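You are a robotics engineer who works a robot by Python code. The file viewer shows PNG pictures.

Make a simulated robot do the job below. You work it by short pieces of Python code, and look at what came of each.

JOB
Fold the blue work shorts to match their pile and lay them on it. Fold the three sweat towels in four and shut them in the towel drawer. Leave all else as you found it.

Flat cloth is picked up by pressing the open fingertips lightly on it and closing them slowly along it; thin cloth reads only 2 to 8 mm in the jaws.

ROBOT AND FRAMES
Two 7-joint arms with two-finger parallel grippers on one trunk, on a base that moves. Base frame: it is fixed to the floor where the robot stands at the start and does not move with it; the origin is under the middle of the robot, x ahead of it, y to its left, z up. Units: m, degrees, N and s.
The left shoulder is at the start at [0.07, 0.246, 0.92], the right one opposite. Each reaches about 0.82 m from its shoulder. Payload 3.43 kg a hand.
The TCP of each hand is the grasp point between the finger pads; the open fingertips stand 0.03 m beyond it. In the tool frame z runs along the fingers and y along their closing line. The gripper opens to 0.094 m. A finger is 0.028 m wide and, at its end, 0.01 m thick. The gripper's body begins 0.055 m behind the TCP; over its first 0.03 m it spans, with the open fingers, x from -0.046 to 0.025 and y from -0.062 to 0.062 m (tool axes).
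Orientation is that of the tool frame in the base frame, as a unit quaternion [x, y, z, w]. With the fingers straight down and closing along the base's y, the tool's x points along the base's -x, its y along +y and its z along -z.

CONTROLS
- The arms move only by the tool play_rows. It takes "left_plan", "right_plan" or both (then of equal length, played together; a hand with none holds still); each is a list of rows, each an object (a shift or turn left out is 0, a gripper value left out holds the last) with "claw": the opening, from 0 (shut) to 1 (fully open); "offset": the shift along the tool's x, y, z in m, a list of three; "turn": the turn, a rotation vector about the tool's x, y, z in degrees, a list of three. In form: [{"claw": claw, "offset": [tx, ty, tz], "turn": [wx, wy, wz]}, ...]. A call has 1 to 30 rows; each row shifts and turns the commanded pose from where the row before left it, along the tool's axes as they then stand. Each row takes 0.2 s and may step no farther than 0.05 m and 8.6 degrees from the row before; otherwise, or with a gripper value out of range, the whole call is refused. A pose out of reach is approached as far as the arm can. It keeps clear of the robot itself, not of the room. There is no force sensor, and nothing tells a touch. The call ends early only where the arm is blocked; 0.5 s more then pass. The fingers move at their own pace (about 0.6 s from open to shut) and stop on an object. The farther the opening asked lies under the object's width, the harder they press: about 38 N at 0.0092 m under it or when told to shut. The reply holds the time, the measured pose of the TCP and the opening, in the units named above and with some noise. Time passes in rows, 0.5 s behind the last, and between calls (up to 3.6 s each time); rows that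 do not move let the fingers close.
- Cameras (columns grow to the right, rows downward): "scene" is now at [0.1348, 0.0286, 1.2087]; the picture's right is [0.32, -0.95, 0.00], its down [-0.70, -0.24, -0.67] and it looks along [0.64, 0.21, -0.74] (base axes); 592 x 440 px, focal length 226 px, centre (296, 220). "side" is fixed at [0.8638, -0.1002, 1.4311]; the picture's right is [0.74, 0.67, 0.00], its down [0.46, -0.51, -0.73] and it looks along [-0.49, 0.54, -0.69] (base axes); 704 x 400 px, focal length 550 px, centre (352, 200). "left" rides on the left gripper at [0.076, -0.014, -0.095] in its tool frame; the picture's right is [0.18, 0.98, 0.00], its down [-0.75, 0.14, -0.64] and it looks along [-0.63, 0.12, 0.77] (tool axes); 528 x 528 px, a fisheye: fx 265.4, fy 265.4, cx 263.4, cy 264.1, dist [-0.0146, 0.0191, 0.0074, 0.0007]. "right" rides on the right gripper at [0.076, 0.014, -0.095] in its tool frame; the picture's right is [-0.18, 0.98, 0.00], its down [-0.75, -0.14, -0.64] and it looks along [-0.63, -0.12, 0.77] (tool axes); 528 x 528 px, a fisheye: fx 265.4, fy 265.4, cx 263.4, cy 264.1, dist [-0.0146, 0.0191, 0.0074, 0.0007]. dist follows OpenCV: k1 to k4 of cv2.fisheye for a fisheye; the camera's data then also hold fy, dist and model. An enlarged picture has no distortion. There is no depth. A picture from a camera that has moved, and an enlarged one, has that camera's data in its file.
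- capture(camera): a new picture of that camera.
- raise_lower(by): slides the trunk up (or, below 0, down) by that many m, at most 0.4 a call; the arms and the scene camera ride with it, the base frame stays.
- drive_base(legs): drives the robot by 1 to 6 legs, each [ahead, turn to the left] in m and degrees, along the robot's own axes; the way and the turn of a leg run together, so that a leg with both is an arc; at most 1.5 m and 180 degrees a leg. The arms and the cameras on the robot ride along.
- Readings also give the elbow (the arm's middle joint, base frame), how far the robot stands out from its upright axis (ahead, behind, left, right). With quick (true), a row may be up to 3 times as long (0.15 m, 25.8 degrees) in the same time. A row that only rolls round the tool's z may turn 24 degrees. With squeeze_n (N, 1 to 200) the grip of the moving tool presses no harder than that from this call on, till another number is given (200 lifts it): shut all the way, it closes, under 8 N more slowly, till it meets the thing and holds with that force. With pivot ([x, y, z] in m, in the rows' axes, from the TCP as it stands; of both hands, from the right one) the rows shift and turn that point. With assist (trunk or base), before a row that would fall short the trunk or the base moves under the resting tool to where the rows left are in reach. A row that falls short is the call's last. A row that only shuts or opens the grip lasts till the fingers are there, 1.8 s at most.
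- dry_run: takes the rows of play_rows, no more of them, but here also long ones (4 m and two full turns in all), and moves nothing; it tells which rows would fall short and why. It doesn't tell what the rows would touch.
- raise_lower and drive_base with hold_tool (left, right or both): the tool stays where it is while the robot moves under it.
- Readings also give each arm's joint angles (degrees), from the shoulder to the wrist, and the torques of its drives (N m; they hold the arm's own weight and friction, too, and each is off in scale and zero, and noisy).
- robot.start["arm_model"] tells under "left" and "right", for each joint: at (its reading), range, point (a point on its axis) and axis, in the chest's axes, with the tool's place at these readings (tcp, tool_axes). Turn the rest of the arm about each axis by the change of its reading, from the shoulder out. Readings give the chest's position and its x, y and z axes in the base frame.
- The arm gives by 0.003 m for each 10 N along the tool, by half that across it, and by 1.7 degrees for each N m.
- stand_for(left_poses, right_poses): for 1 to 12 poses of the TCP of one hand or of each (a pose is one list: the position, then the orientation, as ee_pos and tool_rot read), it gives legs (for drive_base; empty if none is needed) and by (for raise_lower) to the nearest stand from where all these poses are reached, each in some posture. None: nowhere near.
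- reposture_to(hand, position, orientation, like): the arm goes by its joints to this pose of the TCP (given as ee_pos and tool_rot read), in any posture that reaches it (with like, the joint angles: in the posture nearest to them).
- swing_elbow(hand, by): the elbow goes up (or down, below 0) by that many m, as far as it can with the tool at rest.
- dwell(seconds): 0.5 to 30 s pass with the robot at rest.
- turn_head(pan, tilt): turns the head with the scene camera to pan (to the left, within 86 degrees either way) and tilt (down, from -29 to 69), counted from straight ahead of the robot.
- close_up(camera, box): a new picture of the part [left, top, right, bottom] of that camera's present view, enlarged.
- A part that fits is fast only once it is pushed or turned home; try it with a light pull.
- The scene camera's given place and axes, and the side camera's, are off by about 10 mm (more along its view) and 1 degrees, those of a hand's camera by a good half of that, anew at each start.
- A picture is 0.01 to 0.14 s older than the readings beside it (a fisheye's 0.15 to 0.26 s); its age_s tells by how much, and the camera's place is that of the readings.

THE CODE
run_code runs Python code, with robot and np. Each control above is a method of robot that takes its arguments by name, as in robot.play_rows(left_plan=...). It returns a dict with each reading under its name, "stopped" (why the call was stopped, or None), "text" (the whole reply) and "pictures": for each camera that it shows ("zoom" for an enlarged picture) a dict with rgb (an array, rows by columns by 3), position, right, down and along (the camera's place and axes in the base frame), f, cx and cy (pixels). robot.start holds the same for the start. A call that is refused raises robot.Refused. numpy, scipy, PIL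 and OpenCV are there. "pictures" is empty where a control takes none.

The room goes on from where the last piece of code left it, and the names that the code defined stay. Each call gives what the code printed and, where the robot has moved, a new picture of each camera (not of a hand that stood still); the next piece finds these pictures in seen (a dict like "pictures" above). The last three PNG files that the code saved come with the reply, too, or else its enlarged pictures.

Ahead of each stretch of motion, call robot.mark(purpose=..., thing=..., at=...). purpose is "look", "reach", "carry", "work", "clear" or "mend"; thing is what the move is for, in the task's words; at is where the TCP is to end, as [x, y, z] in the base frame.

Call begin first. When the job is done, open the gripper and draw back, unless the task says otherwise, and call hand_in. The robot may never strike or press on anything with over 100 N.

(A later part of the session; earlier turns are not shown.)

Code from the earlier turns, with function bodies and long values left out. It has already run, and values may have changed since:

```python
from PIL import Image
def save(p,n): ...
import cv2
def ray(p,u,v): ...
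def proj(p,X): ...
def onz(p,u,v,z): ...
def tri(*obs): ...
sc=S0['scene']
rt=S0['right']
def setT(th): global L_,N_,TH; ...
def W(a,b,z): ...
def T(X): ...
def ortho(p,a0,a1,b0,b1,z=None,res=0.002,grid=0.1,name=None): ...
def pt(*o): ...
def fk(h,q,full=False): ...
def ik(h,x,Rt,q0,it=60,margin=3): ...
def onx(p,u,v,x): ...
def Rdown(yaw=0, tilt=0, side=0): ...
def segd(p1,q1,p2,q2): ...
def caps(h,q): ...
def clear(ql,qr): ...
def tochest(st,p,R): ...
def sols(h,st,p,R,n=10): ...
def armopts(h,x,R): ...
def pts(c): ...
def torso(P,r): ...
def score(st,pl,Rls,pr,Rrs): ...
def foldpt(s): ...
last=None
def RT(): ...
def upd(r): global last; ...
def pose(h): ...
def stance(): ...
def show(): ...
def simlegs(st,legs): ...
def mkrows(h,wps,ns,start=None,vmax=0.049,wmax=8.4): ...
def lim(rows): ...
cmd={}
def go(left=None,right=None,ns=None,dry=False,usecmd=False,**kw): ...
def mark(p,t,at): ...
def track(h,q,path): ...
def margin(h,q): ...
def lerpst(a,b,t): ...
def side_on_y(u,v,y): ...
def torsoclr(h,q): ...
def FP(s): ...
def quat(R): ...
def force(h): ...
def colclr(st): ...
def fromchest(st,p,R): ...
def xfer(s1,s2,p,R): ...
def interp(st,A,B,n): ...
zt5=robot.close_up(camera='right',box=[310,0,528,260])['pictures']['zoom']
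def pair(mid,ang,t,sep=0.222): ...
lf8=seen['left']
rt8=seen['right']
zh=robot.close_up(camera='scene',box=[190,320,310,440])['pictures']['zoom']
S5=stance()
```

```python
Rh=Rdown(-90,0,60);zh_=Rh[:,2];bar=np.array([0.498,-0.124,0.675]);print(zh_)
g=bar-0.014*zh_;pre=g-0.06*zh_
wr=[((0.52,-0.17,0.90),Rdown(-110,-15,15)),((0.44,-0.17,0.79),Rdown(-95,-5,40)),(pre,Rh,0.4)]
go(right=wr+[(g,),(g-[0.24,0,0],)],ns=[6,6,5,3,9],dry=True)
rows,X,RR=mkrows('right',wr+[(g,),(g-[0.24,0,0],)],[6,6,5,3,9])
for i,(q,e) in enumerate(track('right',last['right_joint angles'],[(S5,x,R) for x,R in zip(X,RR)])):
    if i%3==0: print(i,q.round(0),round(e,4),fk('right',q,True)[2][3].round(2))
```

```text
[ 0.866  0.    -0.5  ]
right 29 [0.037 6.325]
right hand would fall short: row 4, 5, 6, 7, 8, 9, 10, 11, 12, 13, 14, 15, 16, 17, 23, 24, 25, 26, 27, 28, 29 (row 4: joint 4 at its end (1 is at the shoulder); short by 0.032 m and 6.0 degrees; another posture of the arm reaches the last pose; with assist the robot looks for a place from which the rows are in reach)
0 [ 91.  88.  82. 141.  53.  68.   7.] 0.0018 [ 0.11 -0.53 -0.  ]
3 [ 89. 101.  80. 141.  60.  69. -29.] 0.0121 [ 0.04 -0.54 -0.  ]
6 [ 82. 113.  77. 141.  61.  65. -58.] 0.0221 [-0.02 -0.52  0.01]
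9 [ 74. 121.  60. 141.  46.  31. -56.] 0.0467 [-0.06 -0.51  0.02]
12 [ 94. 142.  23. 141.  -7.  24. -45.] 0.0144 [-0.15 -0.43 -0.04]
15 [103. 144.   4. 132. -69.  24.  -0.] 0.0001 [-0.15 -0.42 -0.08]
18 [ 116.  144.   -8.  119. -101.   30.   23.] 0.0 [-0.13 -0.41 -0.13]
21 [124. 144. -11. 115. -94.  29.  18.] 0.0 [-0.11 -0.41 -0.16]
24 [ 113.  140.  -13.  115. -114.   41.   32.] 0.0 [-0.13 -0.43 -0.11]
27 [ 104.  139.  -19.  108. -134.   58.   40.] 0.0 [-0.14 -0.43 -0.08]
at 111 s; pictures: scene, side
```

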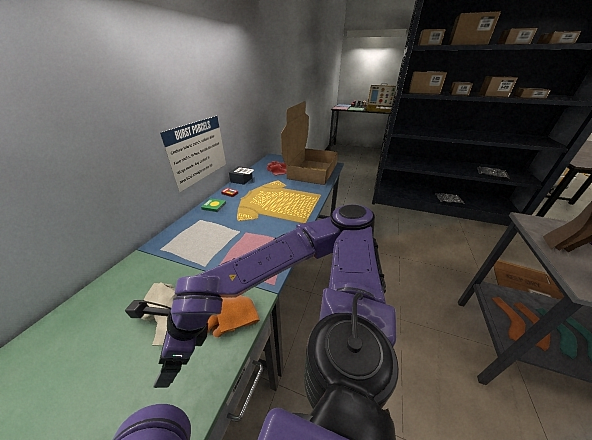

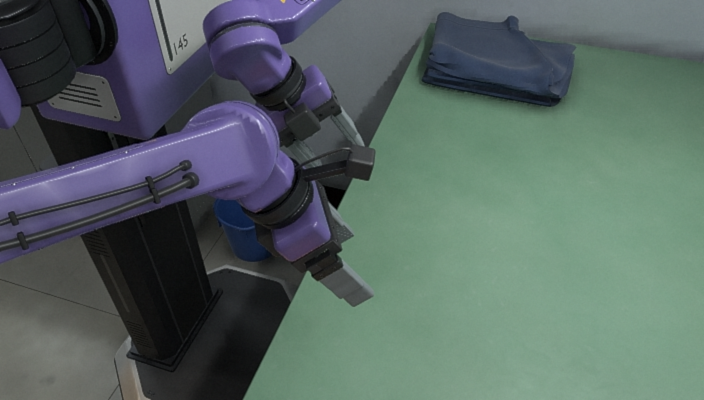

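```python
def dry(left=None,right=None,ns=None,usecmd=False):
    pl={}
    for h,w in (('left',left),('right',right)):
        if w is not None: pl[h+'_plan']=mkrows(h,w,ns,start=cmd.get(h) if usecmd else None)[0]
    t=robot.dry_run(**pl)['text'];print([np.round(lim(v),3) for v in pl.values()],t);return 'every row' in t
for name,wr in [('A',[((0.56,-0.27,0.89),Rdown(-105,-15,15)),((0.45,-0.30,0.76),Rdown(-95,-15,40)),(pre,Rh,0.4)]),
                ('B',[((0.55,-0.12,0.87),Rdown(-105,-5,0)),((0.45,-0.14,0.76),Rdown(-95,0,10)),((0.43,-0.13,0.70),Rdown(-90,0,35)),(pre,Rh,0.4)])]:
    ns=[6,5,5] if name=='A' else [5,4,4,4]
    dry(right=wr+[(g,),(g-[0.23,0,0],)],ns=ns+[2,7])
for q in sols('right',S5,g,Rh,n=25) or []: print(q)
for q0 in ([0,50,40,115,0,30,0],[-20,40,30,115,100,-30,0],[20,60,70,115,-100,30,0]):
    q,e=ik('right',*tochest(S5,pre,Rh),q0);tr=track('right',q,[(S5,g-[d,0,0],Rh) for d in (0,.08,.16,.24)]);print(q.round(0),[ (x.round(0),round(e,3)) for x,e in tr[::3]])
```

```text
[array([0.053, 7.045])] every row is in reach
[array([0.046, 9.898])] every row is in reach
[ 17.8736  70.3077  78.0083 114.4207 -83.0539  78.9409  19.0308]
[  70.9539   15.2288   -1.1632  114.4031 -149.3322 -129.0935  -49.0653]
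[ 16.5591  70.3848  79.4748 114.4146 -83.1311  78.5314  18.9566]
[  26.9214   69.3332   67.8324  114.4096  144.5466  -82.0684 -113.5028]
[  65.2668  -17.4064  -18.8824  114.401  -118.4954 -129.4889  -18.9136]
[ 70.8989  21.9239   2.3051 114.418  -66.0433 125.9603  34.3682]
[ 142.3048  118.6351  -38.2685  114.422   123.0176  -55.8872 -133.5516]
[-26.9435  66.1535 128.6038 114.4129 -85.6896  62.6095  17.2616]
[  68.627    -5.3496  -11.753   114.4    -127.986  -132.4894  -28.1468]
[ 136.6222  122.8745  -30.7336  114.4169  119.2176  -50.7315 -136.9319]
[ 18.  75.  70. 122. -91.  88.  16.] [(array([ 23.,  70.,  73., 114., -83.,  81.,  19.]), np.float64(0.0)), (array([  -4.,   62.,   63.,  104., -120.,  119.,   10.]), np.float64(0.0))]
[  54.   64.   29.  122.  156. -105.  -98.] [(array([ 56.,  58.,  32., 114., 160., -98., -98.]), np.float64(0.0)), (array([  12.,   55.,   42.,  104.,  159., -134.,  -77.]), np.float64(0.0))]
[ 10.  76.  78. 122. -92.  86.  16.] [(array([ 15.,  70.,  81., 114., -83.,  78.,  19.]), np.float64(0.0)), (array([ -10.,   63.,   71.,  104., -120.,  115.,   12.]), np.float64(0.0))]
at 111 s; pictures: scene, side
```

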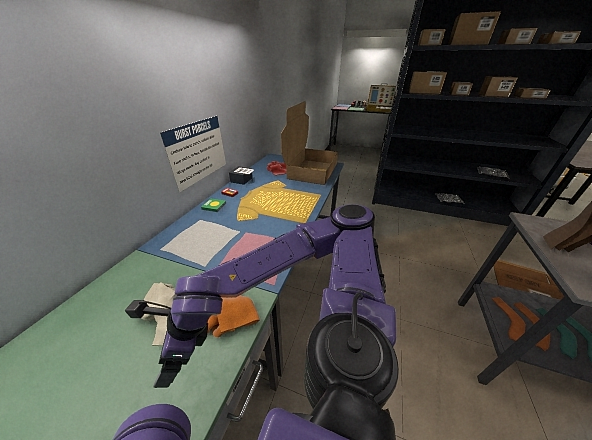

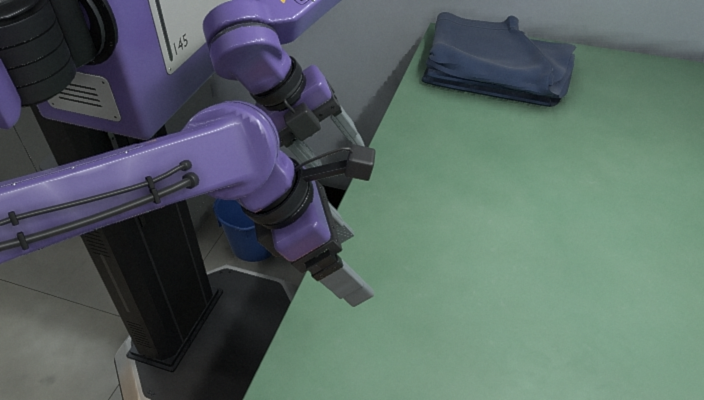

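```python
def handpts(h,w):
    P=[[x,s*(w/2+t),z] for x in (-.014,.014) for s in (-1,1) for t,z in ((0,.03),(.01,.03),(.018,-.01),(.02,-.05))]
    P+=[[x,y,z] for x in (-.046,.025) for y in (-.064,0,.064) for z in (-.055,-.085,-.11)]
    cy=-.014 if h=='left' else .014
    P+=[[.076+dx,cy+dy,-.1+dz] for dx in (-.022,.028) for dy in (-.022,.022) for dz in (-.035,.012)]
    return np.array(P)
BOX=[((0.513,-1.8,0.755),(1.2,0.91,0.78)),((0.533,-0.337,0.62),(0.9,0.08,0.755))]
def boxclr(P,boxes=None):
    m=9
    for lo,hi in (boxes or BOX):
        d=np.maximum(np.array(lo)-P,P-np.array(hi));m=min(m,(np.linalg.norm(np.maximum(d,0),axis=1)+np.minimum(d.max(1),0)).min())
    return m
def pathclr(h,wps,ns,w=0.06,boxes=None,usecmd=False):
    rows,X,RR=mkrows(h,wps,ns,start=cmd.get(h) if usecmd else None);return np.array([boxclr(handpts(h,w)@R.T+x,boxes) for x,R in zip(X,RR)]).round(3)
wr=[((0.53,-0.13,0.875),Rdown(-105,-5,0),0.4),((0.445,-0.14,0.79),Rdown(-95,0,5)),((0.425,-0.13,0.715),Rdown(-90,0,35)),(pre,Rh)];ns=[5,4,4,4]
print(pathclr('right',wr,ns,0.04))
if dry(right=wr+[(g,),(g-[0.23,0,0],)],ns=ns+[2,7]):
    go(right=wr,ns=ns);show()
```

```text
[0.147 0.135 0.119 0.101 0.082 0.064 0.044 0.024 0.02  0.034 0.04  0.049 0.057 0.063 0.063 0.058 0.053 0.05 ]
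[array([0.046, 9.898])] right hand would fall short: row 8, 9, 10, 11, 12, 13, 14, 15, 16, 17 (row 8: joint 4 at its end (1 is at the shoulder); short by 0.032 m and 3.0 degrees; another posture of the arm reaches the last pose; with assist the robot looks for a place from which the rows are in reach)
at 111 s; pictures: scene, side
```

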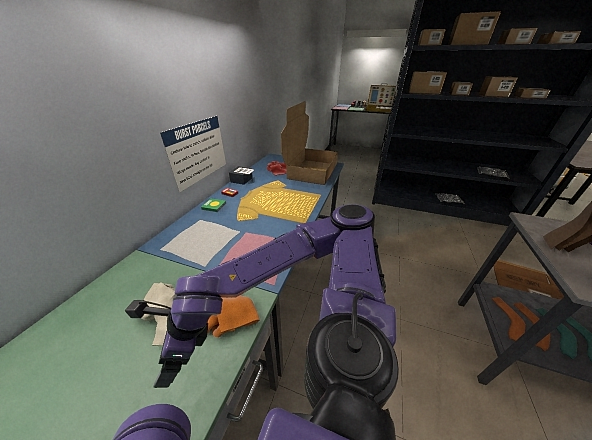

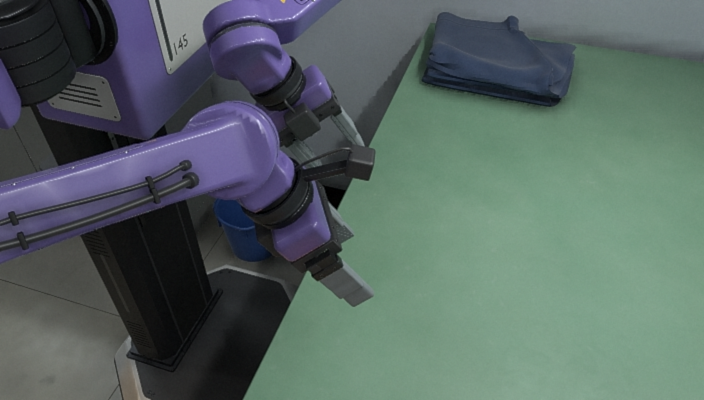

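```python
wr=[((0.53,-0.17,0.885),Rdown(-105,-15,0),0.4),((0.44,-0.20,0.79),Rdown(-95,-12,8)),((0.425,-0.16,0.712),Rdown(-90,-5,35)),(pre,Rh)];ns=[5,5,4,4]
c=pathclr('right',wr,ns,0.04);print(c)
if dry(right=wr+[(g,),(g-[0.23,0,0],)],ns=ns+[2,7]) and c.min()>0.015:
    go(right=wr,ns=ns);show()
```

```text
[0.147 0.137 0.123 0.106 0.089 0.072 0.055 0.038 0.024 0.028 0.038 0.042 0.052 0.058 0.064 0.063 0.058 0.053 0.05 ]
[array([0.046, 9.116])] every row is in reach
Traceback (most recent call last):
  File "code53", line 5, in <module>
    go(right=wr,ns=ns);show()
    ~~^^^^^^^^^^^^^^^^
  File "code12", line 33, in go
    assert dry or kw.get('quick') or (l[0]<=0.05 and l[1]<=8.6),(h,l)
           ^^^^^^^^^^^^^^^^^^^^^^^^^^^^^^^^^^^^^^^^^^^^^^^^^^^^
AssertionError: ('right', (np.float64(0.03714478002573558), np.float64(9.115998277546419)))
at 111 s; pictures: scene, side
```

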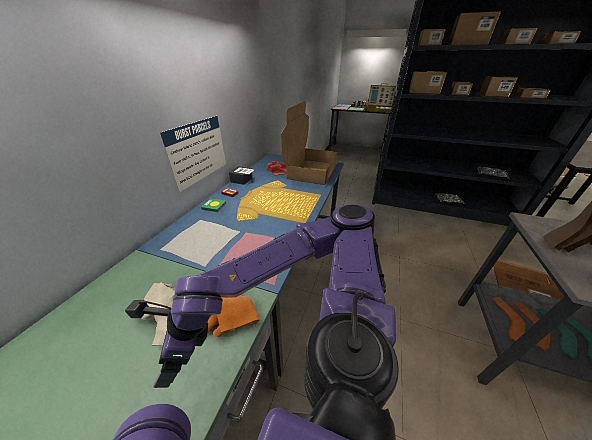

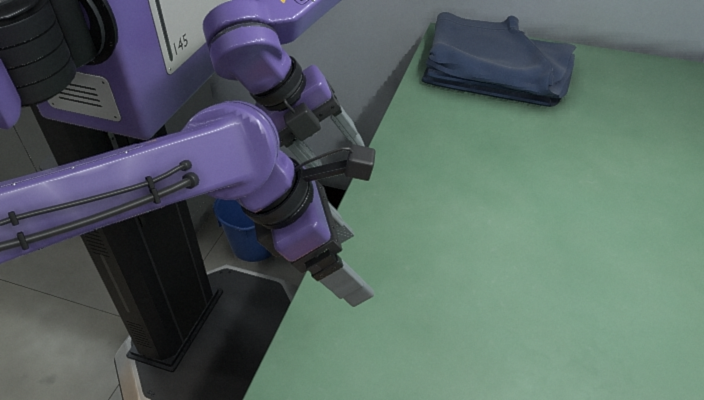

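```python
def fit(left=None,right=None,ns=None,usecmd=False,vmax=0.048,wmax=8.3):
    ns=list(ns)
    for _ in range(80):
        bad=None;k=np.cumsum(ns)
        for h,w in (('left',left),('right',right)):
            if w is None: continue
            for j,r in enumerate(mkrows(h,w,ns,start=cmd.get(h) if usecmd else None)[0]):
                if np.linalg.norm(r['offset'])>vmax or np.linalg.norm(r['turn'])>wmax: bad=int(np.searchsorted(k,j,side='right'));break
            if bad is not None:break
        if bad is None:return ns
        ns[bad]+=1
def mv(left=None,right=None,ns=None,usecmd=False,**kw):
    ns=fit(left,right,ns,usecmd)
    if not dry(left,right,ns,usecmd): raise RuntimeError('not in reach')
    return go(left,right,ns,usecmd=usecmd,**kw)
mv(right=wr,ns=ns);show()
rt9=robot.capture(camera='right')['pictures']['right']
im=rt9['rgb'].copy()
for b in np.linspace(-0.19,-0.055,6):
    u=proj(rt9,W(bar[0],b,bar[2]));cv2.circle(im,(int(u[0]),int(u[1])),3,(255,0,0),-1)
Image.fromarray(im).save('a.png')
```

```text
[array([0.031, 7.597])] every row is in reach
right at [ 0.4337 -0.1238  0.7117] err mm [-0.3  0.2 -0.3] deg 0.2 w 0.0378
t 115.3 stance (np.float64(0.2047), np.float64(0.1764), np.float64(-0.2), 1.1601) out [0.42, 0.27, 0.31, 0.48]
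left [0.5343 0.1246 0.9596] z-axis [ 0.43  0.27 -0.86] y-axis [0.73 0.46 0.5 ] w 0.0564 q [100.1, -2.6, 79.0, 113.3, -57.2, -126.0, 101.2] elbow [0.56 0.38 1.2 ]
right [ 0.4337 -0.1238  0.7117] z-axis [ 0.86  0.   -0.5 ] y-axis [0.5  0.   0.86] w 0.0378 q [110.6, 145.5, -4.8, 121.9, -104.3, 29.0, 25.2] elbow [ 0.06 -0.23  1.05]
at 115 s; pictures: scene, right, side, a.png
```

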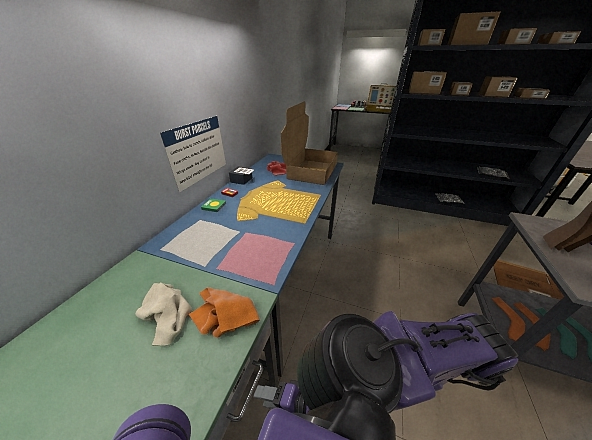

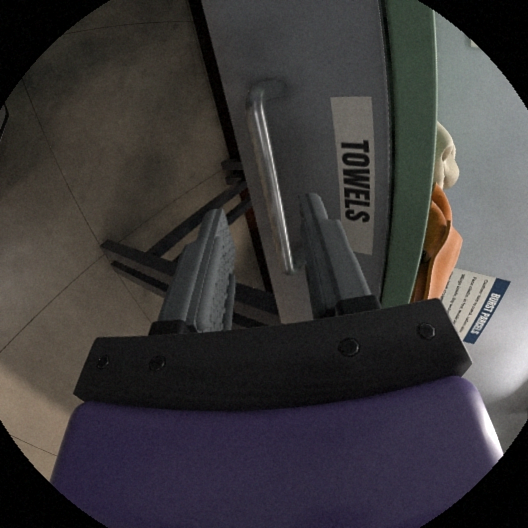

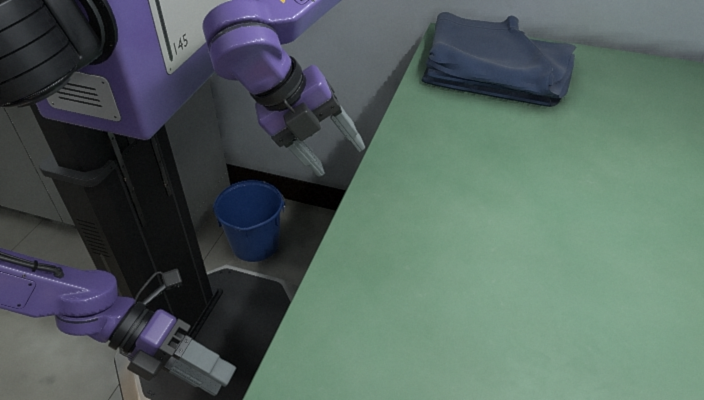

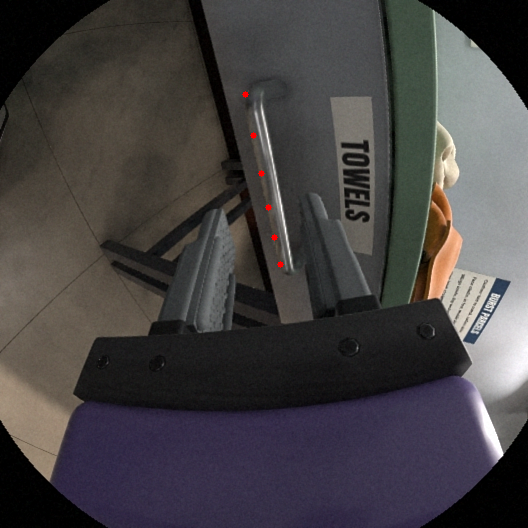

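```python
bl=pt((rt9,255,97),(rt,333,152),(lf8,77,233),(zh,252,360));br=pt((rt9,289,266),(rt,267,191),(zh,338,172));print(bl,br,pt((rt9,275,89),(rt,343,165),(zh,216,352)))
bar=np.array([(bl[0][0]+br[0][0])/2,-0.124,(bl[0][2]+br[0][2])/2]);print(bar)
assert abs(bar[0]-0.5)<0.008 and abs(bar[2]-0.678)<0.006
g=bar-0.014*zh_
mark('reach','towel drawer',g)
mv(right=[(g,Rh),(None,None,0.0),(None,)],ns=[4,2,2],usecmd=True,squeeze_n=35)
```

```text
(array([ 0.501 , -0.0552,  0.6806]), [0.0026, 0.0039, 0.0049, 0.0098]) (array([ 0.4978, -0.1856,  0.6838]), [0.0029, 0.0045, 0.0073]) (array([ 0.5324, -0.0504,  0.6746]), [0.0061, 0.0036, 0.0089])
[ 0.4994 -0.124   0.6822]
[array([0.019, 0.   ])] every row is in reach
right at [ 0.4842 -0.1238  0.6853] err mm [-3.1  0.2 -3.9] deg 0.7 w 0.0116
at 118 s; pictures: scene, right, side
```

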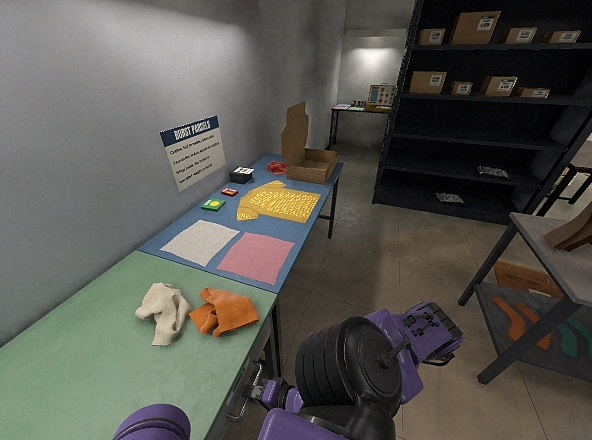

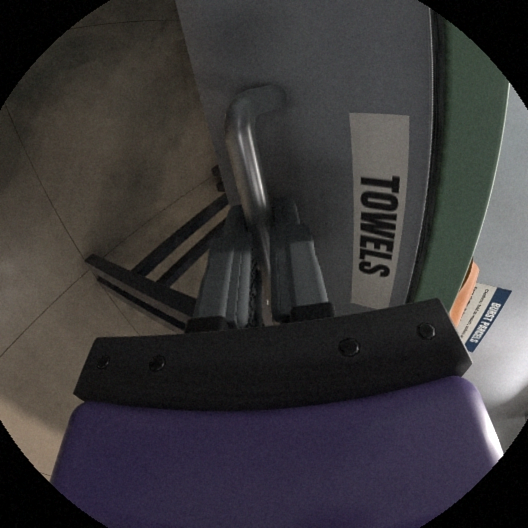

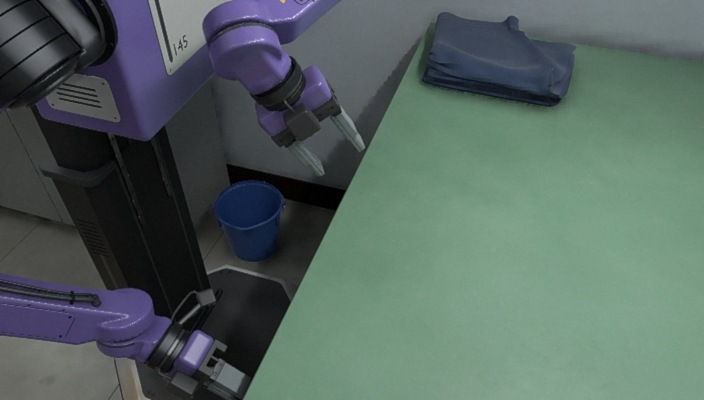

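```python
gz=0.684
mark('work','towel drawer',(0.263,-0.124,gz))
mv(right=[((0.47,-0.124,gz),),((0.263,-0.124,gz),)],ns=[2,9],usecmd=True);show()
upd(robot.turn_head(pan=-45,tilt=55))
```

```text
[array([0.029, 0.   ])] every row is in reach
right at [ 0.2642 -0.1238  0.6856] err mm [1.2 0.2 1.6] deg 0.8 w 0.0116
t 120.3 stance (np.float64(0.2047), np.float64(0.1764), np.float64(-0.2), 1.1601) out [0.42, 0.27, 0.31, 0.53]
left [0.5344 0.1252 0.9594] z-axis [ 0.43  0.27 -0.86] y-axis [0.73 0.46 0.5 ] w 0.0564 q [100.0, -2.6, 78.9, 113.3, -57.3, -125.9, 101.2] elbow [0.56 0.38 1.2 ]
right [ 0.2642 -0.1238  0.6856] z-axis [ 0.87  0.01 -0.49] y-axis [0.49 0.01 0.87] w 0.0116 q [105.0, 132.8, -26.2, 106.1, -133.9, 68.8, 35.9] elbow [ 0.08 -0.27  1.08]
at 122 s; pictures: scene, right, side
```

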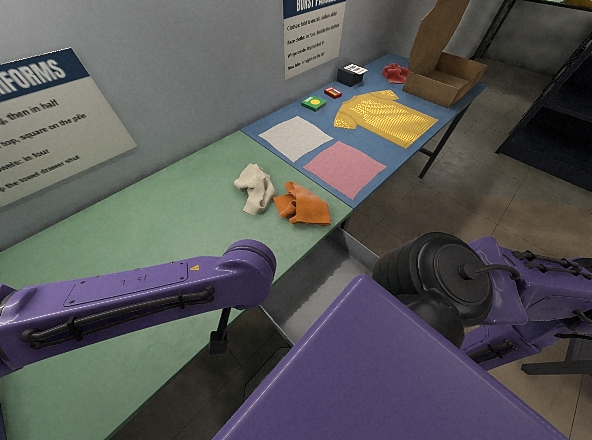

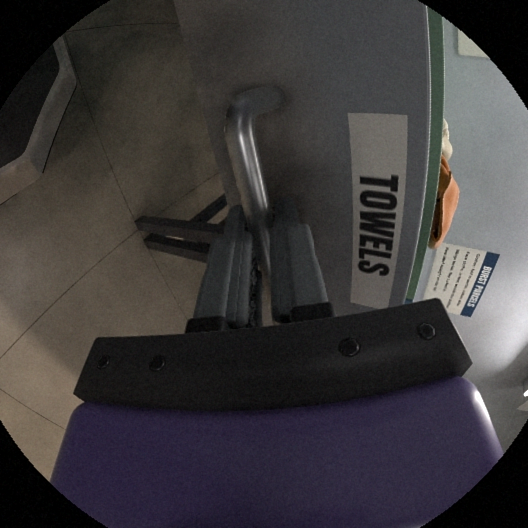

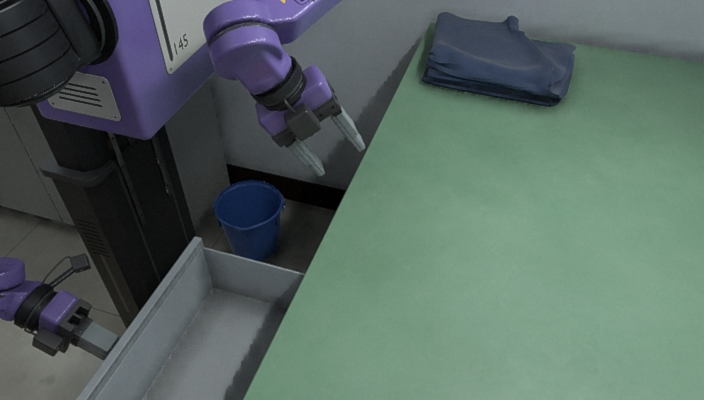

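```python
sc10=seen['scene']
zz=robot.close_up(camera='scene',box=[240,200,420,350])['pictures']['zoom']
Image.fromarray((255*(zz['rgb']/255.)**0.6).astype(np.uint8)).save('a.png')
lf10=robot.capture(camera='left')['pictures']['left'];Image.fromarray((255*(lf10['rgb']/255.)**0.7).astype(np.uint8)).save('b.png')
z2=robot.close_up(camera='scene',box=[220,140,350,240])['pictures']['zoom'];save(z2,'c.png')
```

```text
at 122 s; pictures: a.png, b.png, c.png
```

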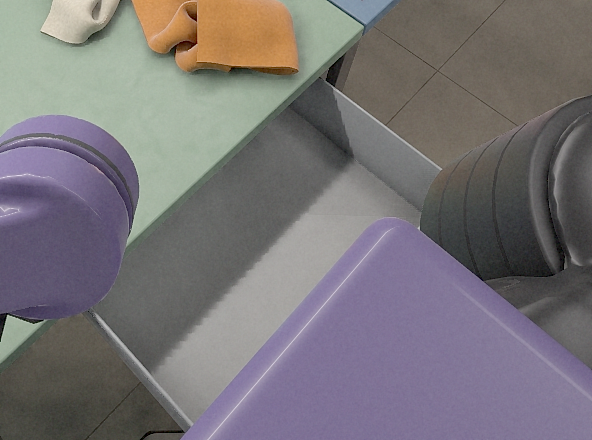

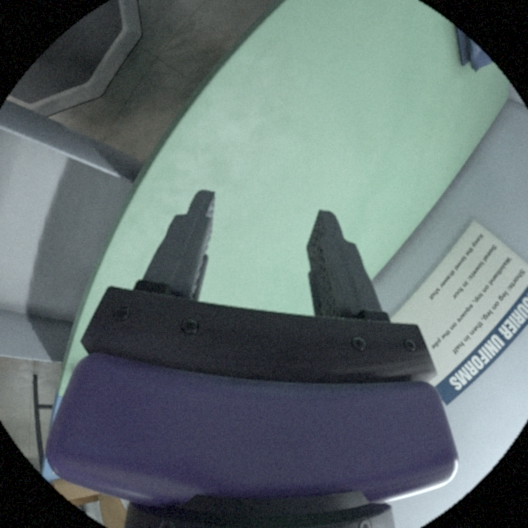

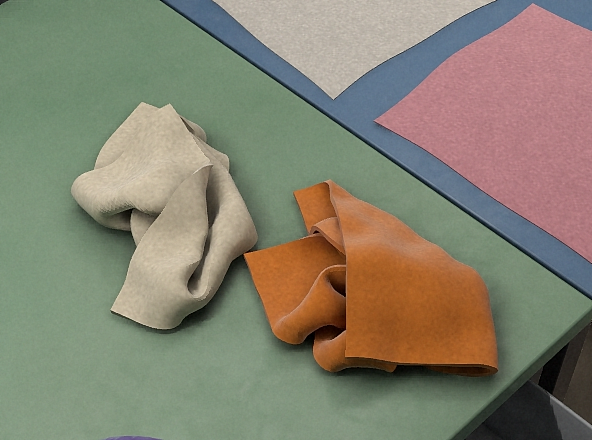

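```python
mark('work','towel drawer',(0.213,-0.124,0.685))
for a in (0.247,0.231,0.215):
    mv(right=[((a,-0.124,0.685),)],ns=[2],usecmd=True)
    if pose('right')[0][0]-a>0.004: print('at its stop');break
print(force('right'))
```

```text
[array([0.008, 0.   ])] every row is in reach
right at [ 0.2484 -0.1237  0.6857] err mm [1.4 0.3 0.7] deg 0.6 w 0.0116
[array([0.008, 0.   ])] every row is in reach
right at [ 0.2317 -0.1237  0.6857] err mm [0.7 0.3 0.7] deg 0.6 w 0.0116
[array([0.008, 0.   ])] every row is in reach
right at [ 0.2162 -0.1238  0.6858] err mm [1.2 0.2 0.8] deg 0.6 w 0.0116
[-15.2183  -4.7325  29.4338]
at 124 s; pictures: scene, right, side
```

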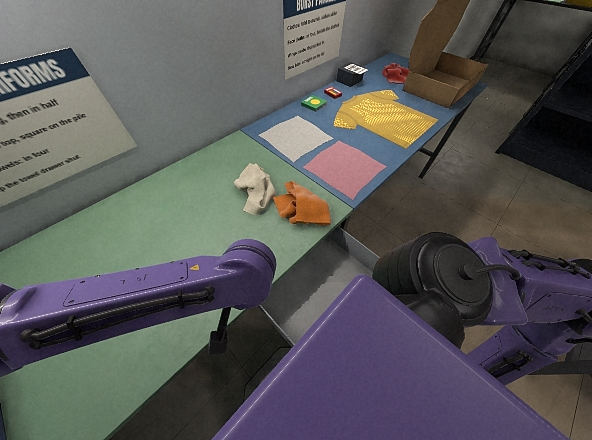

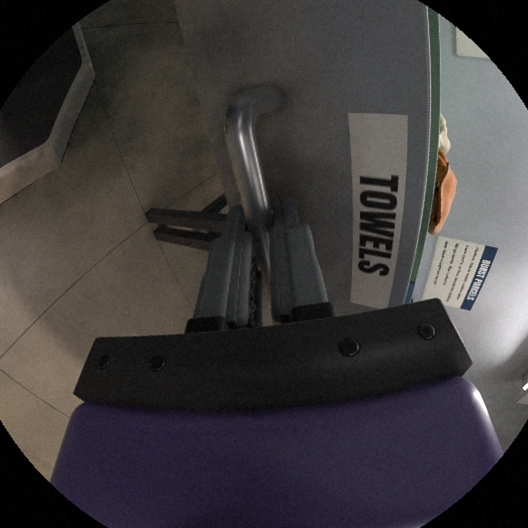

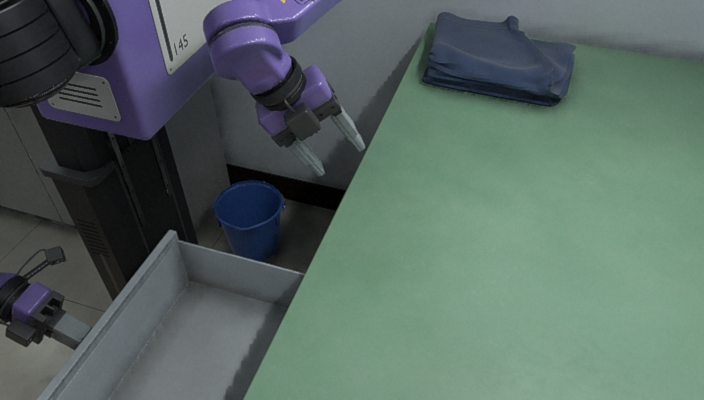

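```python
BOX=[((0.513,-1.8,0.755),(1.2,0.91,0.78)),((0.262,-0.337,0.62),(0.283,0.08,0.75)),((0.283,-0.33,0.62),(0.6,-0.312,0.745)),((0.283,0.055,0.62),(0.6,0.072,0.745)),((0.283,-0.33,0.615),(0.6,0.07,0.63))]
mark('clear','towel drawer',(0.27,-0.30,0.83))
p0=cmd['right'][0]
wr=[(p0,Rh,0.4),(p0-0.04*zh_,),((0.18,-0.20,0.77),Rdown(-85,-12,52)),((0.27,-0.30,0.83),Rdown(-80,-20,45))];ns=[2,2,4,5]
print(pathclr('right',wr,ns,0.04,usecmd=True))
nxt=[((0.47,-0.32,0.90),Rdown(-80,-15,20)),((0.60,-0.2,0.89),Rdown(-80,0,0))]
if dry(right=wr+nxt,ns=ns+[6,6],usecmd=True):
    mv(right=wr,ns=ns,usecmd=True);show()
    p=robot.capture(camera='right')['pictures']['right'];Image.fromarray((255*(p['rgb']/255.)**0.65).astype(np.uint8)).save('a.png')
```

```text
[0.006 0.006 0.006 0.023 0.041 0.04  0.04  0.04  0.045 0.046 0.044 0.032 0.029 0.035]
[array([0.04 , 4.248])] right hand would fall short: row 25 (row 25: the arm would meet the robot's body; short by 0.008 m and 2.0 degrees; another posture of the arm reaches the last pose; with assist the robot looks for a place from which the rows are in reach)
at 124 s; pictures: scene, side
```

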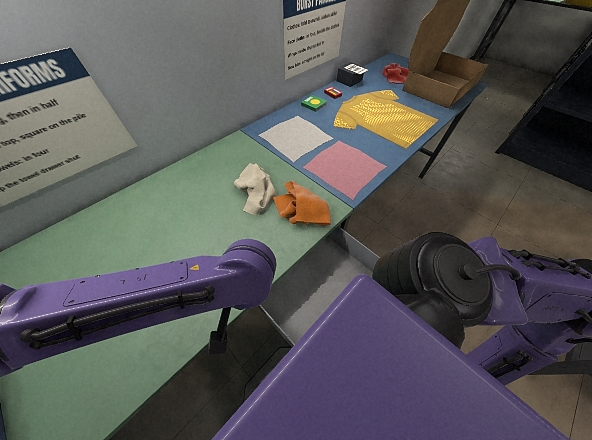

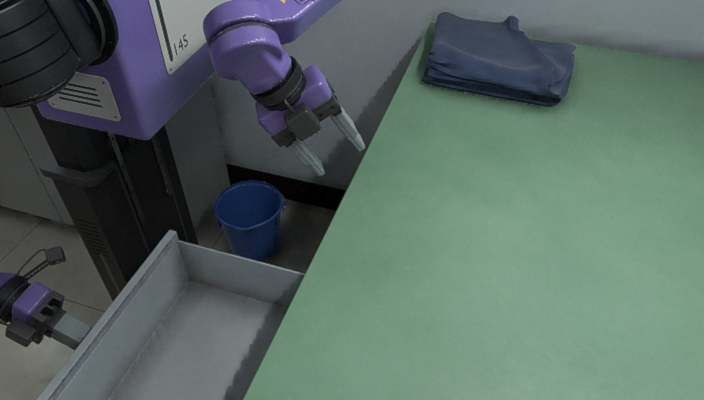

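```python
mv(right=wr,ns=ns,usecmd=True);show()
p=robot.capture(camera='right')['pictures']['right'];Image.fromarray((255*(p['rgb']/255.)**0.65).astype(np.uint8)).save('a.png')
```

```text
[array([0.036, 3.881])] every row is in reach
right at [ 0.27   -0.2998  0.8305] err mm [0.  0.2 0.5] deg 0.4 w 0.0378
t 127.8 stance (np.float64(0.2046), np.float64(0.1764), np.float64(-0.2), 1.1596) out [0.42, 0.27, 0.31, 0.61]
left [0.5346 0.1248 0.9595] z-axis [ 0.43  0.27 -0.86] y-axis [0.73 0.46 0.5 ] w 0.0564 q [100.1, -2.6, 79.0, 113.3, -57.1, -126.0, 101.2] elbow [0.56 0.38 1.2 ]
right [ 0.27   -0.2998  0.8305] z-axis [ 0.65  0.36 -0.67] y-axis [ 0.74 -0.12  0.66] w 0.0378 q [85.7, 53.1, -52.0, 115.6, -138.6, 133.7, 46.6] elbow [ 0.43 -0.31  1.13]
at 128 s; pictures: scene, right, side, a.png
```

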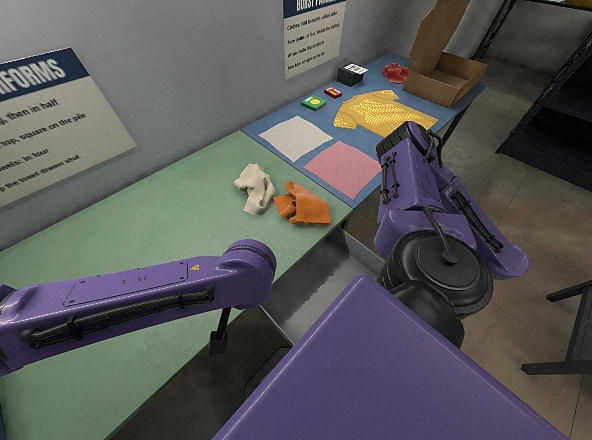

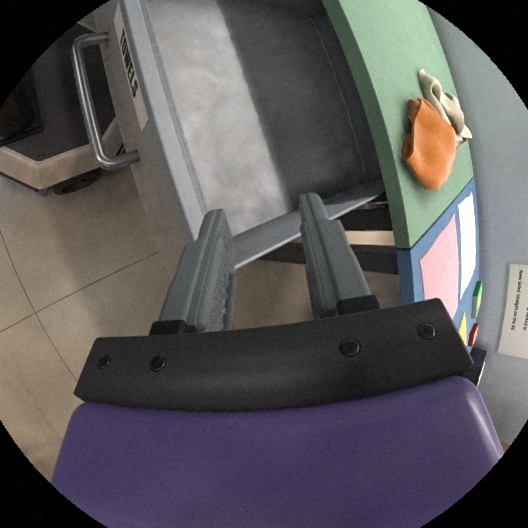

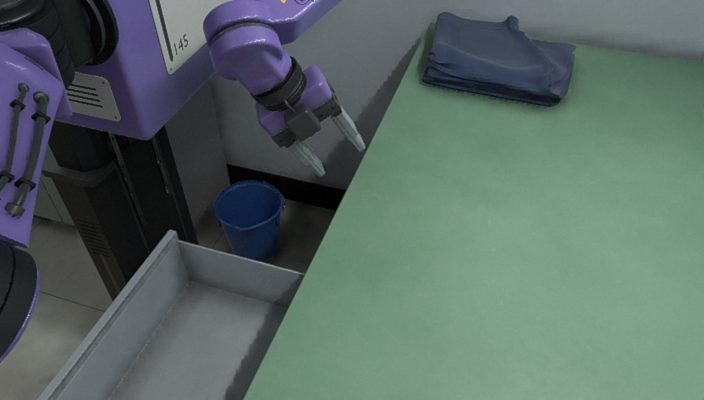

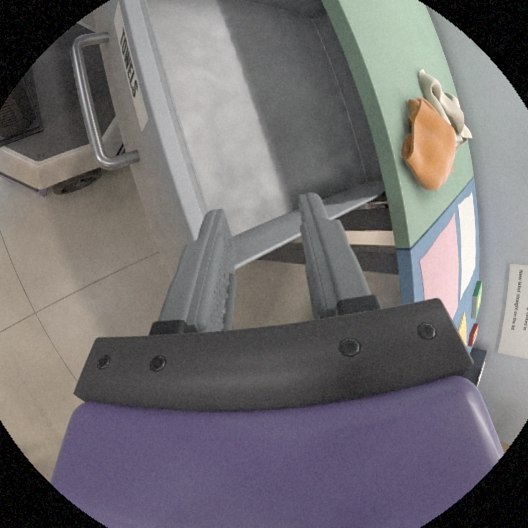

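```python
rt11=seen['right'];sc11=seen['scene']
zp=robot.close_up(camera='scene',box=[250,105,400,215])['pictures']['zoom'];save(zp,'a.png')
save(robot.close_up(camera='side',box=[0,0,117,66])['pictures']['zoom'],'b.png')
mark('look','third sweat towel',(0.27,-0.30,0.83))
upd(robot.turn_head(pan=86,tilt=30))
```

```text
at 130 s; pictures: scene, side, a.png, b.png
```

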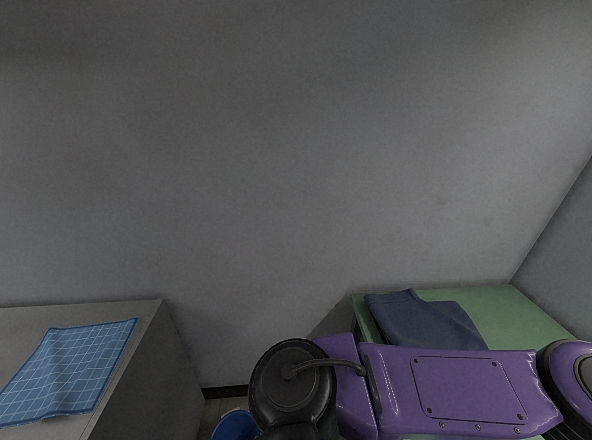

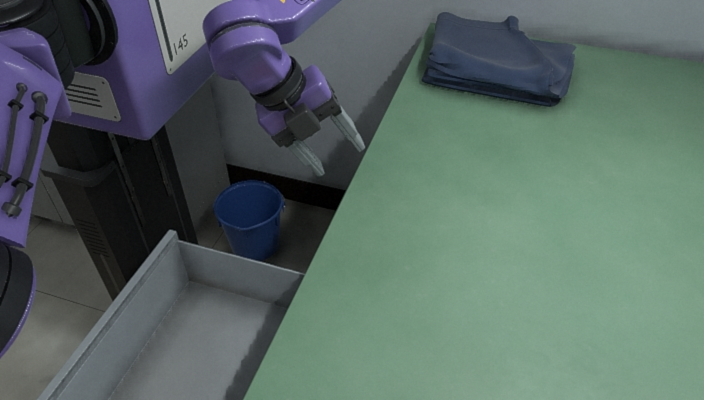

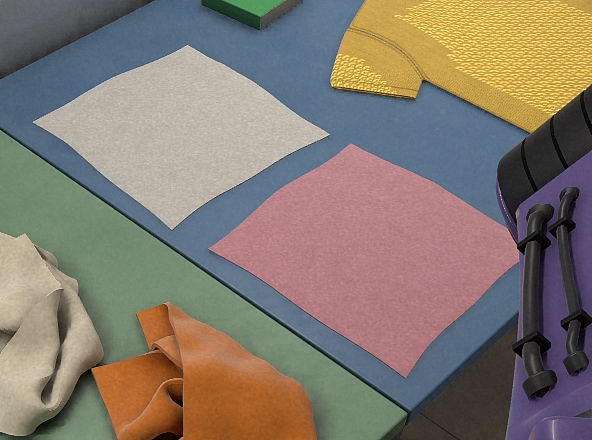

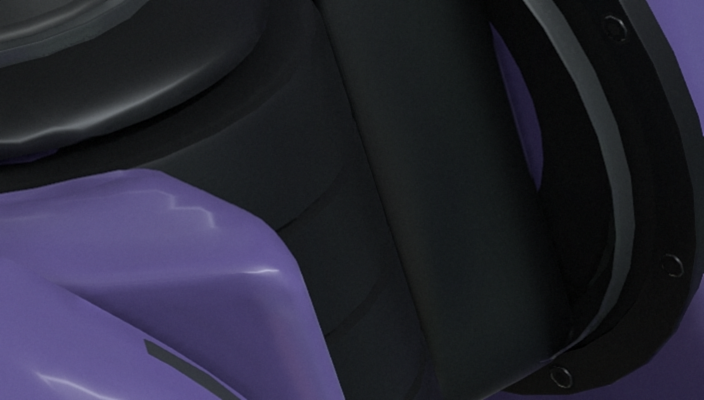

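```python
sc12=seen['scene']
zk=robot.close_up(camera='scene',box=[0,300,170,440])['pictures']['zoom'];save(zk,'a.png')
ortho(sc12,-0.6,-0.1,0.45,0.95,z=0.81,res=0.001,grid=0.05,name='b.png')
ortho(z2,0.5,1.05,-0.45,0.0,z=0.795,res=0.0008,grid=0.05,name='c.png')
print([T(onz(zp,u,v,0.781)).round(3) for u,v in [(33,122),(188,45),(330,135),(173,229),(208,250),(352,144),(406,377)]])
```

```text
[array([ 1.12 , -0.428,  0.781]), array([ 1.106, -0.682,  0.781]), array([ 0.847, -0.665,  0.781]), array([ 0.861, -0.413,  0.781]), array([ 0.811, -0.416,  0.781]), array([ 0.818, -0.67 ,  0.781]), array([ 0.553, -0.423,  0.781])]
at 130 s; pictures: a.png, b.png, c.png
```

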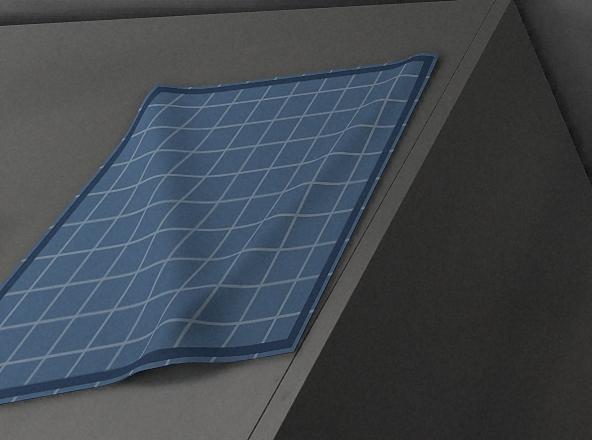

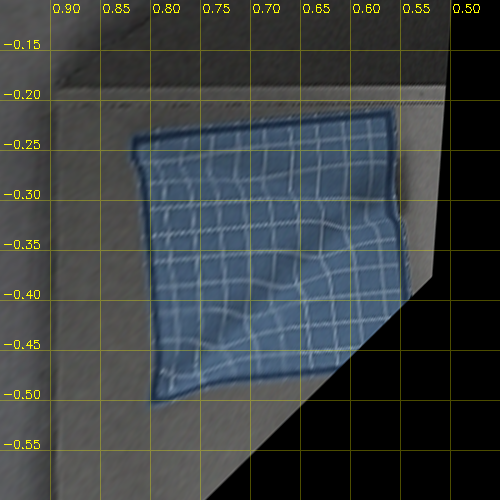

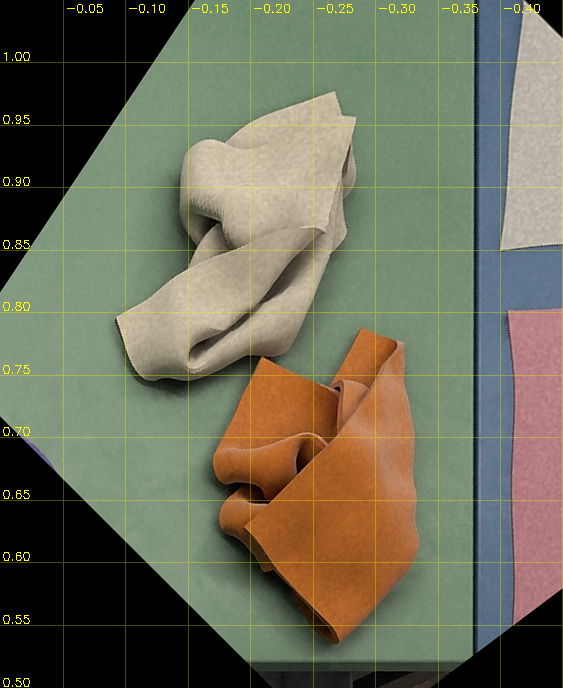

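```python
print('D',pt((z2,111,310),(zt5,78,381),(rt8,372,109)))
print('E',pt((z2,212,165),(zt5,222,320),(rt8,491,136)))
print('far',pt((z2,140,103),(zt5,286,107)),pt((z2,170,105),(zt5,277,210)))
print('orange A',pt((z2,346,357),(zt5,133,489)),'C',pt((z2,245,255),(zt5,163,392),(rt8,445,178)),'B',pt((z2,295,190),(zt5,230,356),(rt8,493,191)))
wr=[((0.47,-0.33,0.91),Rdown(-110,-25,10)),((0.66,-0.22,0.93),Rdown(-150,-15,0)),((0.785,-0.105,0.88),Rdown(-180),0.5)]
ns=fit(right=wr,ns=[6,6,6]);print(ns);dry(right=wr,ns=ns)
rows,X,RR=mkrows('right',wr,ns)
for i,(q,e) in enumerate(track('right',last['right_joint angles'],[(S5,x,R) for x,R in zip(X,RR)])):
    if i%3==0: print(i,q.round(0),round(e,4),fk('right',q,True)[2][3].round(2))
```

```text
D (array([ 0.7964, -0.1016,  0.7909]), [0.0079, 0.0035, 0.0046])
E (array([ 0.8327, -0.2439,  0.8295]), [0.0054, 0.0034, 0.004])
far (array([ 0.9644, -0.2594,  0.8083]), [0.0021, 0.0021]) (array([ 0.9044, -0.2531,  0.8459]), [0.0014, 0.0014])
orange A (array([ 0.6204, -0.1916,  0.8121]), [0.0043, 0.0043]) C (array([ 0.7613, -0.2153,  0.7969]), [0.0067, 0.004, 0.0036]) B (array([ 0.7878, -0.2951,  0.7947]), [0.0035, 0.0012, 0.0036])
[6, 6, 6]
[array([0.042, 6.494])] right hand would fall short: row 10, 11, 12, 13, 14, 15, 16, 17, 18 (row 10: the arm would meet the other arm; short by 0.029 m and 5.0 degrees; another posture of the arm reaches the last pose; with assist the robot looks for a place from which the rows are in reach)
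0 [  86.   53.  -52.  116. -138.  134.   46.] 0.0 [ 0.22 -0.49 -0.03]
3 [  85.   22.  -65.  126. -131.  143.   73.] 0.0001 [ 0.33 -0.38 -0.04]
6 [  77.   -2.  -82.  121. -134.  155.  107.] 0.0001 [ 0.35 -0.26 -0.07]
9 [  64.  -19. -100.  121. -123.  160.  149.] 0.0001 [ 0.33 -0.18 -0.12]
12 [  73.  -19.  -98.  108. -130.  160.  164.] 0.0819 [ 0.34 -0.18 -0.08]
15 [  78.  -19.  -89.  100. -131.  160.  164.] 0.181 [ 0.35 -0.18 -0.06]
18 [  75.  -19.  -89.   94. -129.  160.  164.] 0.2665 [ 0.34 -0.18 -0.07]
at 130 s; pictures: scene, side
```

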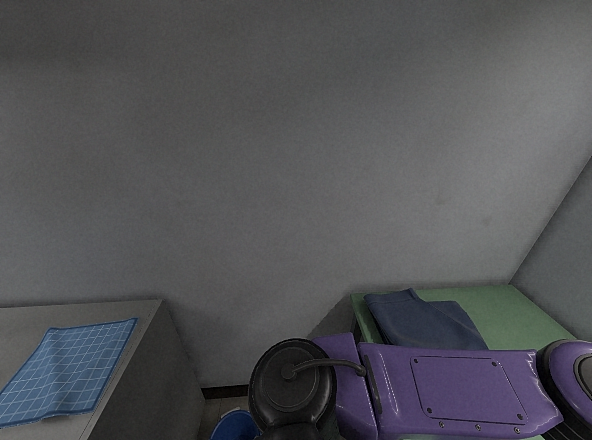

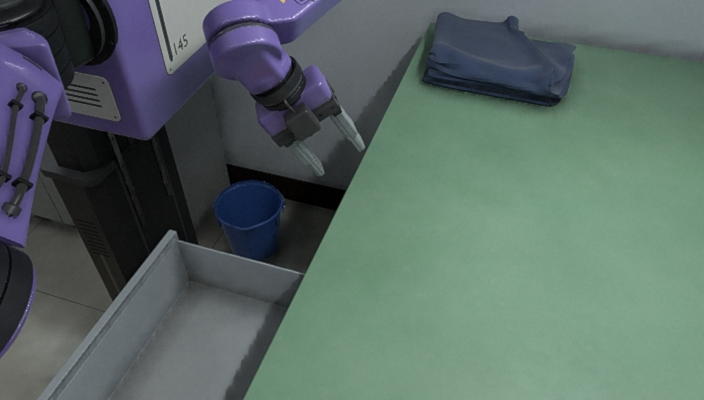

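```python
qR,e=ik('right',*tochest(S5,(0.785,-0.105,0.92),Rdown(-180)),[112,45,50,80,50,95,25]);print(qR,e)
mark('reach','beige sweat towel',(0.79,-0.11,0.812))
mv(left=[((0.62,0.44,0.98),Rdown(-30,10),0.55)],right=[((0.32,-0.40,0.93),Rdown(-90,-25,30),0.53)],ns=[8])
upd(robot.reposture_to(hand='right',position=W(0.785,-0.105,0.92).tolist(),orientation=quat(Rdown(-180)),like=qR.tolist()))
upd(robot.turn_head(pan=-10,tilt=55));show()
```

```text
[102.1359  44.3439  63.8515  80.6534  75.8458  88.4385   6.5402] 6.496442330117858e-05
[array([0.046, 4.486]), array([0.021, 1.718])] every row is in reach
left at [0.6209 0.4405 0.9799] err mm [ 0.9  0.5 -0.1] deg 0.4 w 0.0524
right at [ 0.3207 -0.4001  0.9302] err mm [ 0.7 -0.1  0.2] deg 0.3 w 0.0497
t 139.8 stance (np.float64(0.2046), np.float64(0.1764), np.float64(-0.2), 1.1605) out [0.68, 0.27, 0.59, 0.51]
left [0.6203 0.4406 0.9798] z-axis [ 0.15 -0.09 -0.99] y-axis [ 0.5   0.86 -0.  ] w 0.0524 q [84.4, 78.3, 97.0, 130.2, -62.8, -99.4, 52.2] elbow [0.36 0.7  1.16]
right [ 0.7853 -0.1054  0.9202] z-axis [ 0.  0. -1.] y-axis [ 0. -1. -0.] w 0.0497 q [102.0, 45.2, 64.2, 81.1, 75.5, 88.5, 6.3] elbow [ 0.5  -0.25  1.19]
at 140 s; pictures: scene, right, left, side
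```

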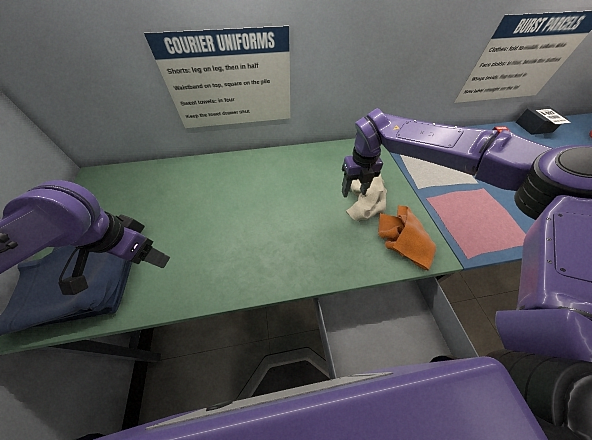

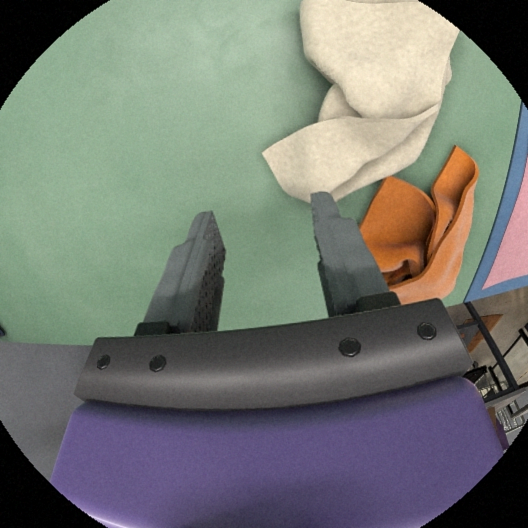

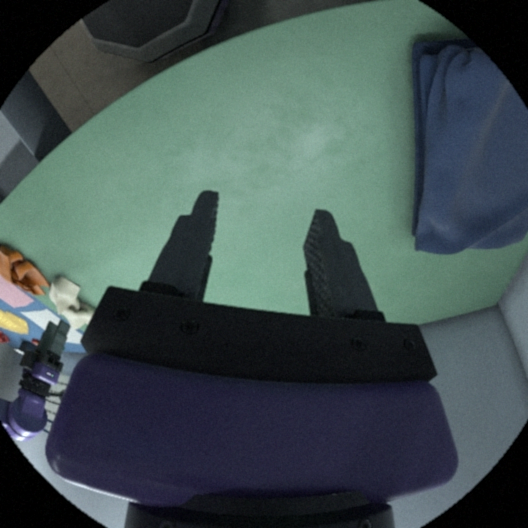

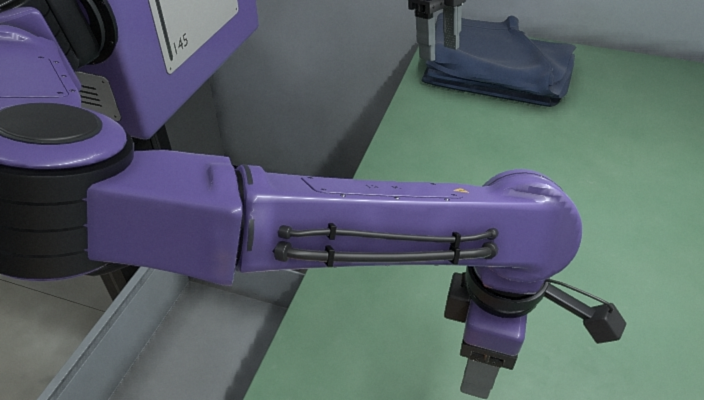

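```python
r13=seen['right'];s13=seen['scene']
print('D',pt((r13,262,153),(zt5,78,381),(rt8,372,109)),pt((r13,262,153),(rt8,372,109)))
save(robot.close_up(camera='right',box=[240,60,420,240])['pictures']['zoom'],'a.png')
save(robot.close_up(camera='scene',box=[335,165,445,275])['pictures']['zoom'],'b.png')
ortho(r13,0.68,0.92,-0.3,-0.02,z=0.79,res=0.0005,grid=0.02,name='c.png');
```

```text
D (array([ 0.7959, -0.1061,  0.7872]), [0.001, 0.001, 0.0001]) (array([ 0.7966, -0.1061,  0.7862]), [0.0002, 0.0002])
at 140 s; pictures: a.png, b.png, c.png
```

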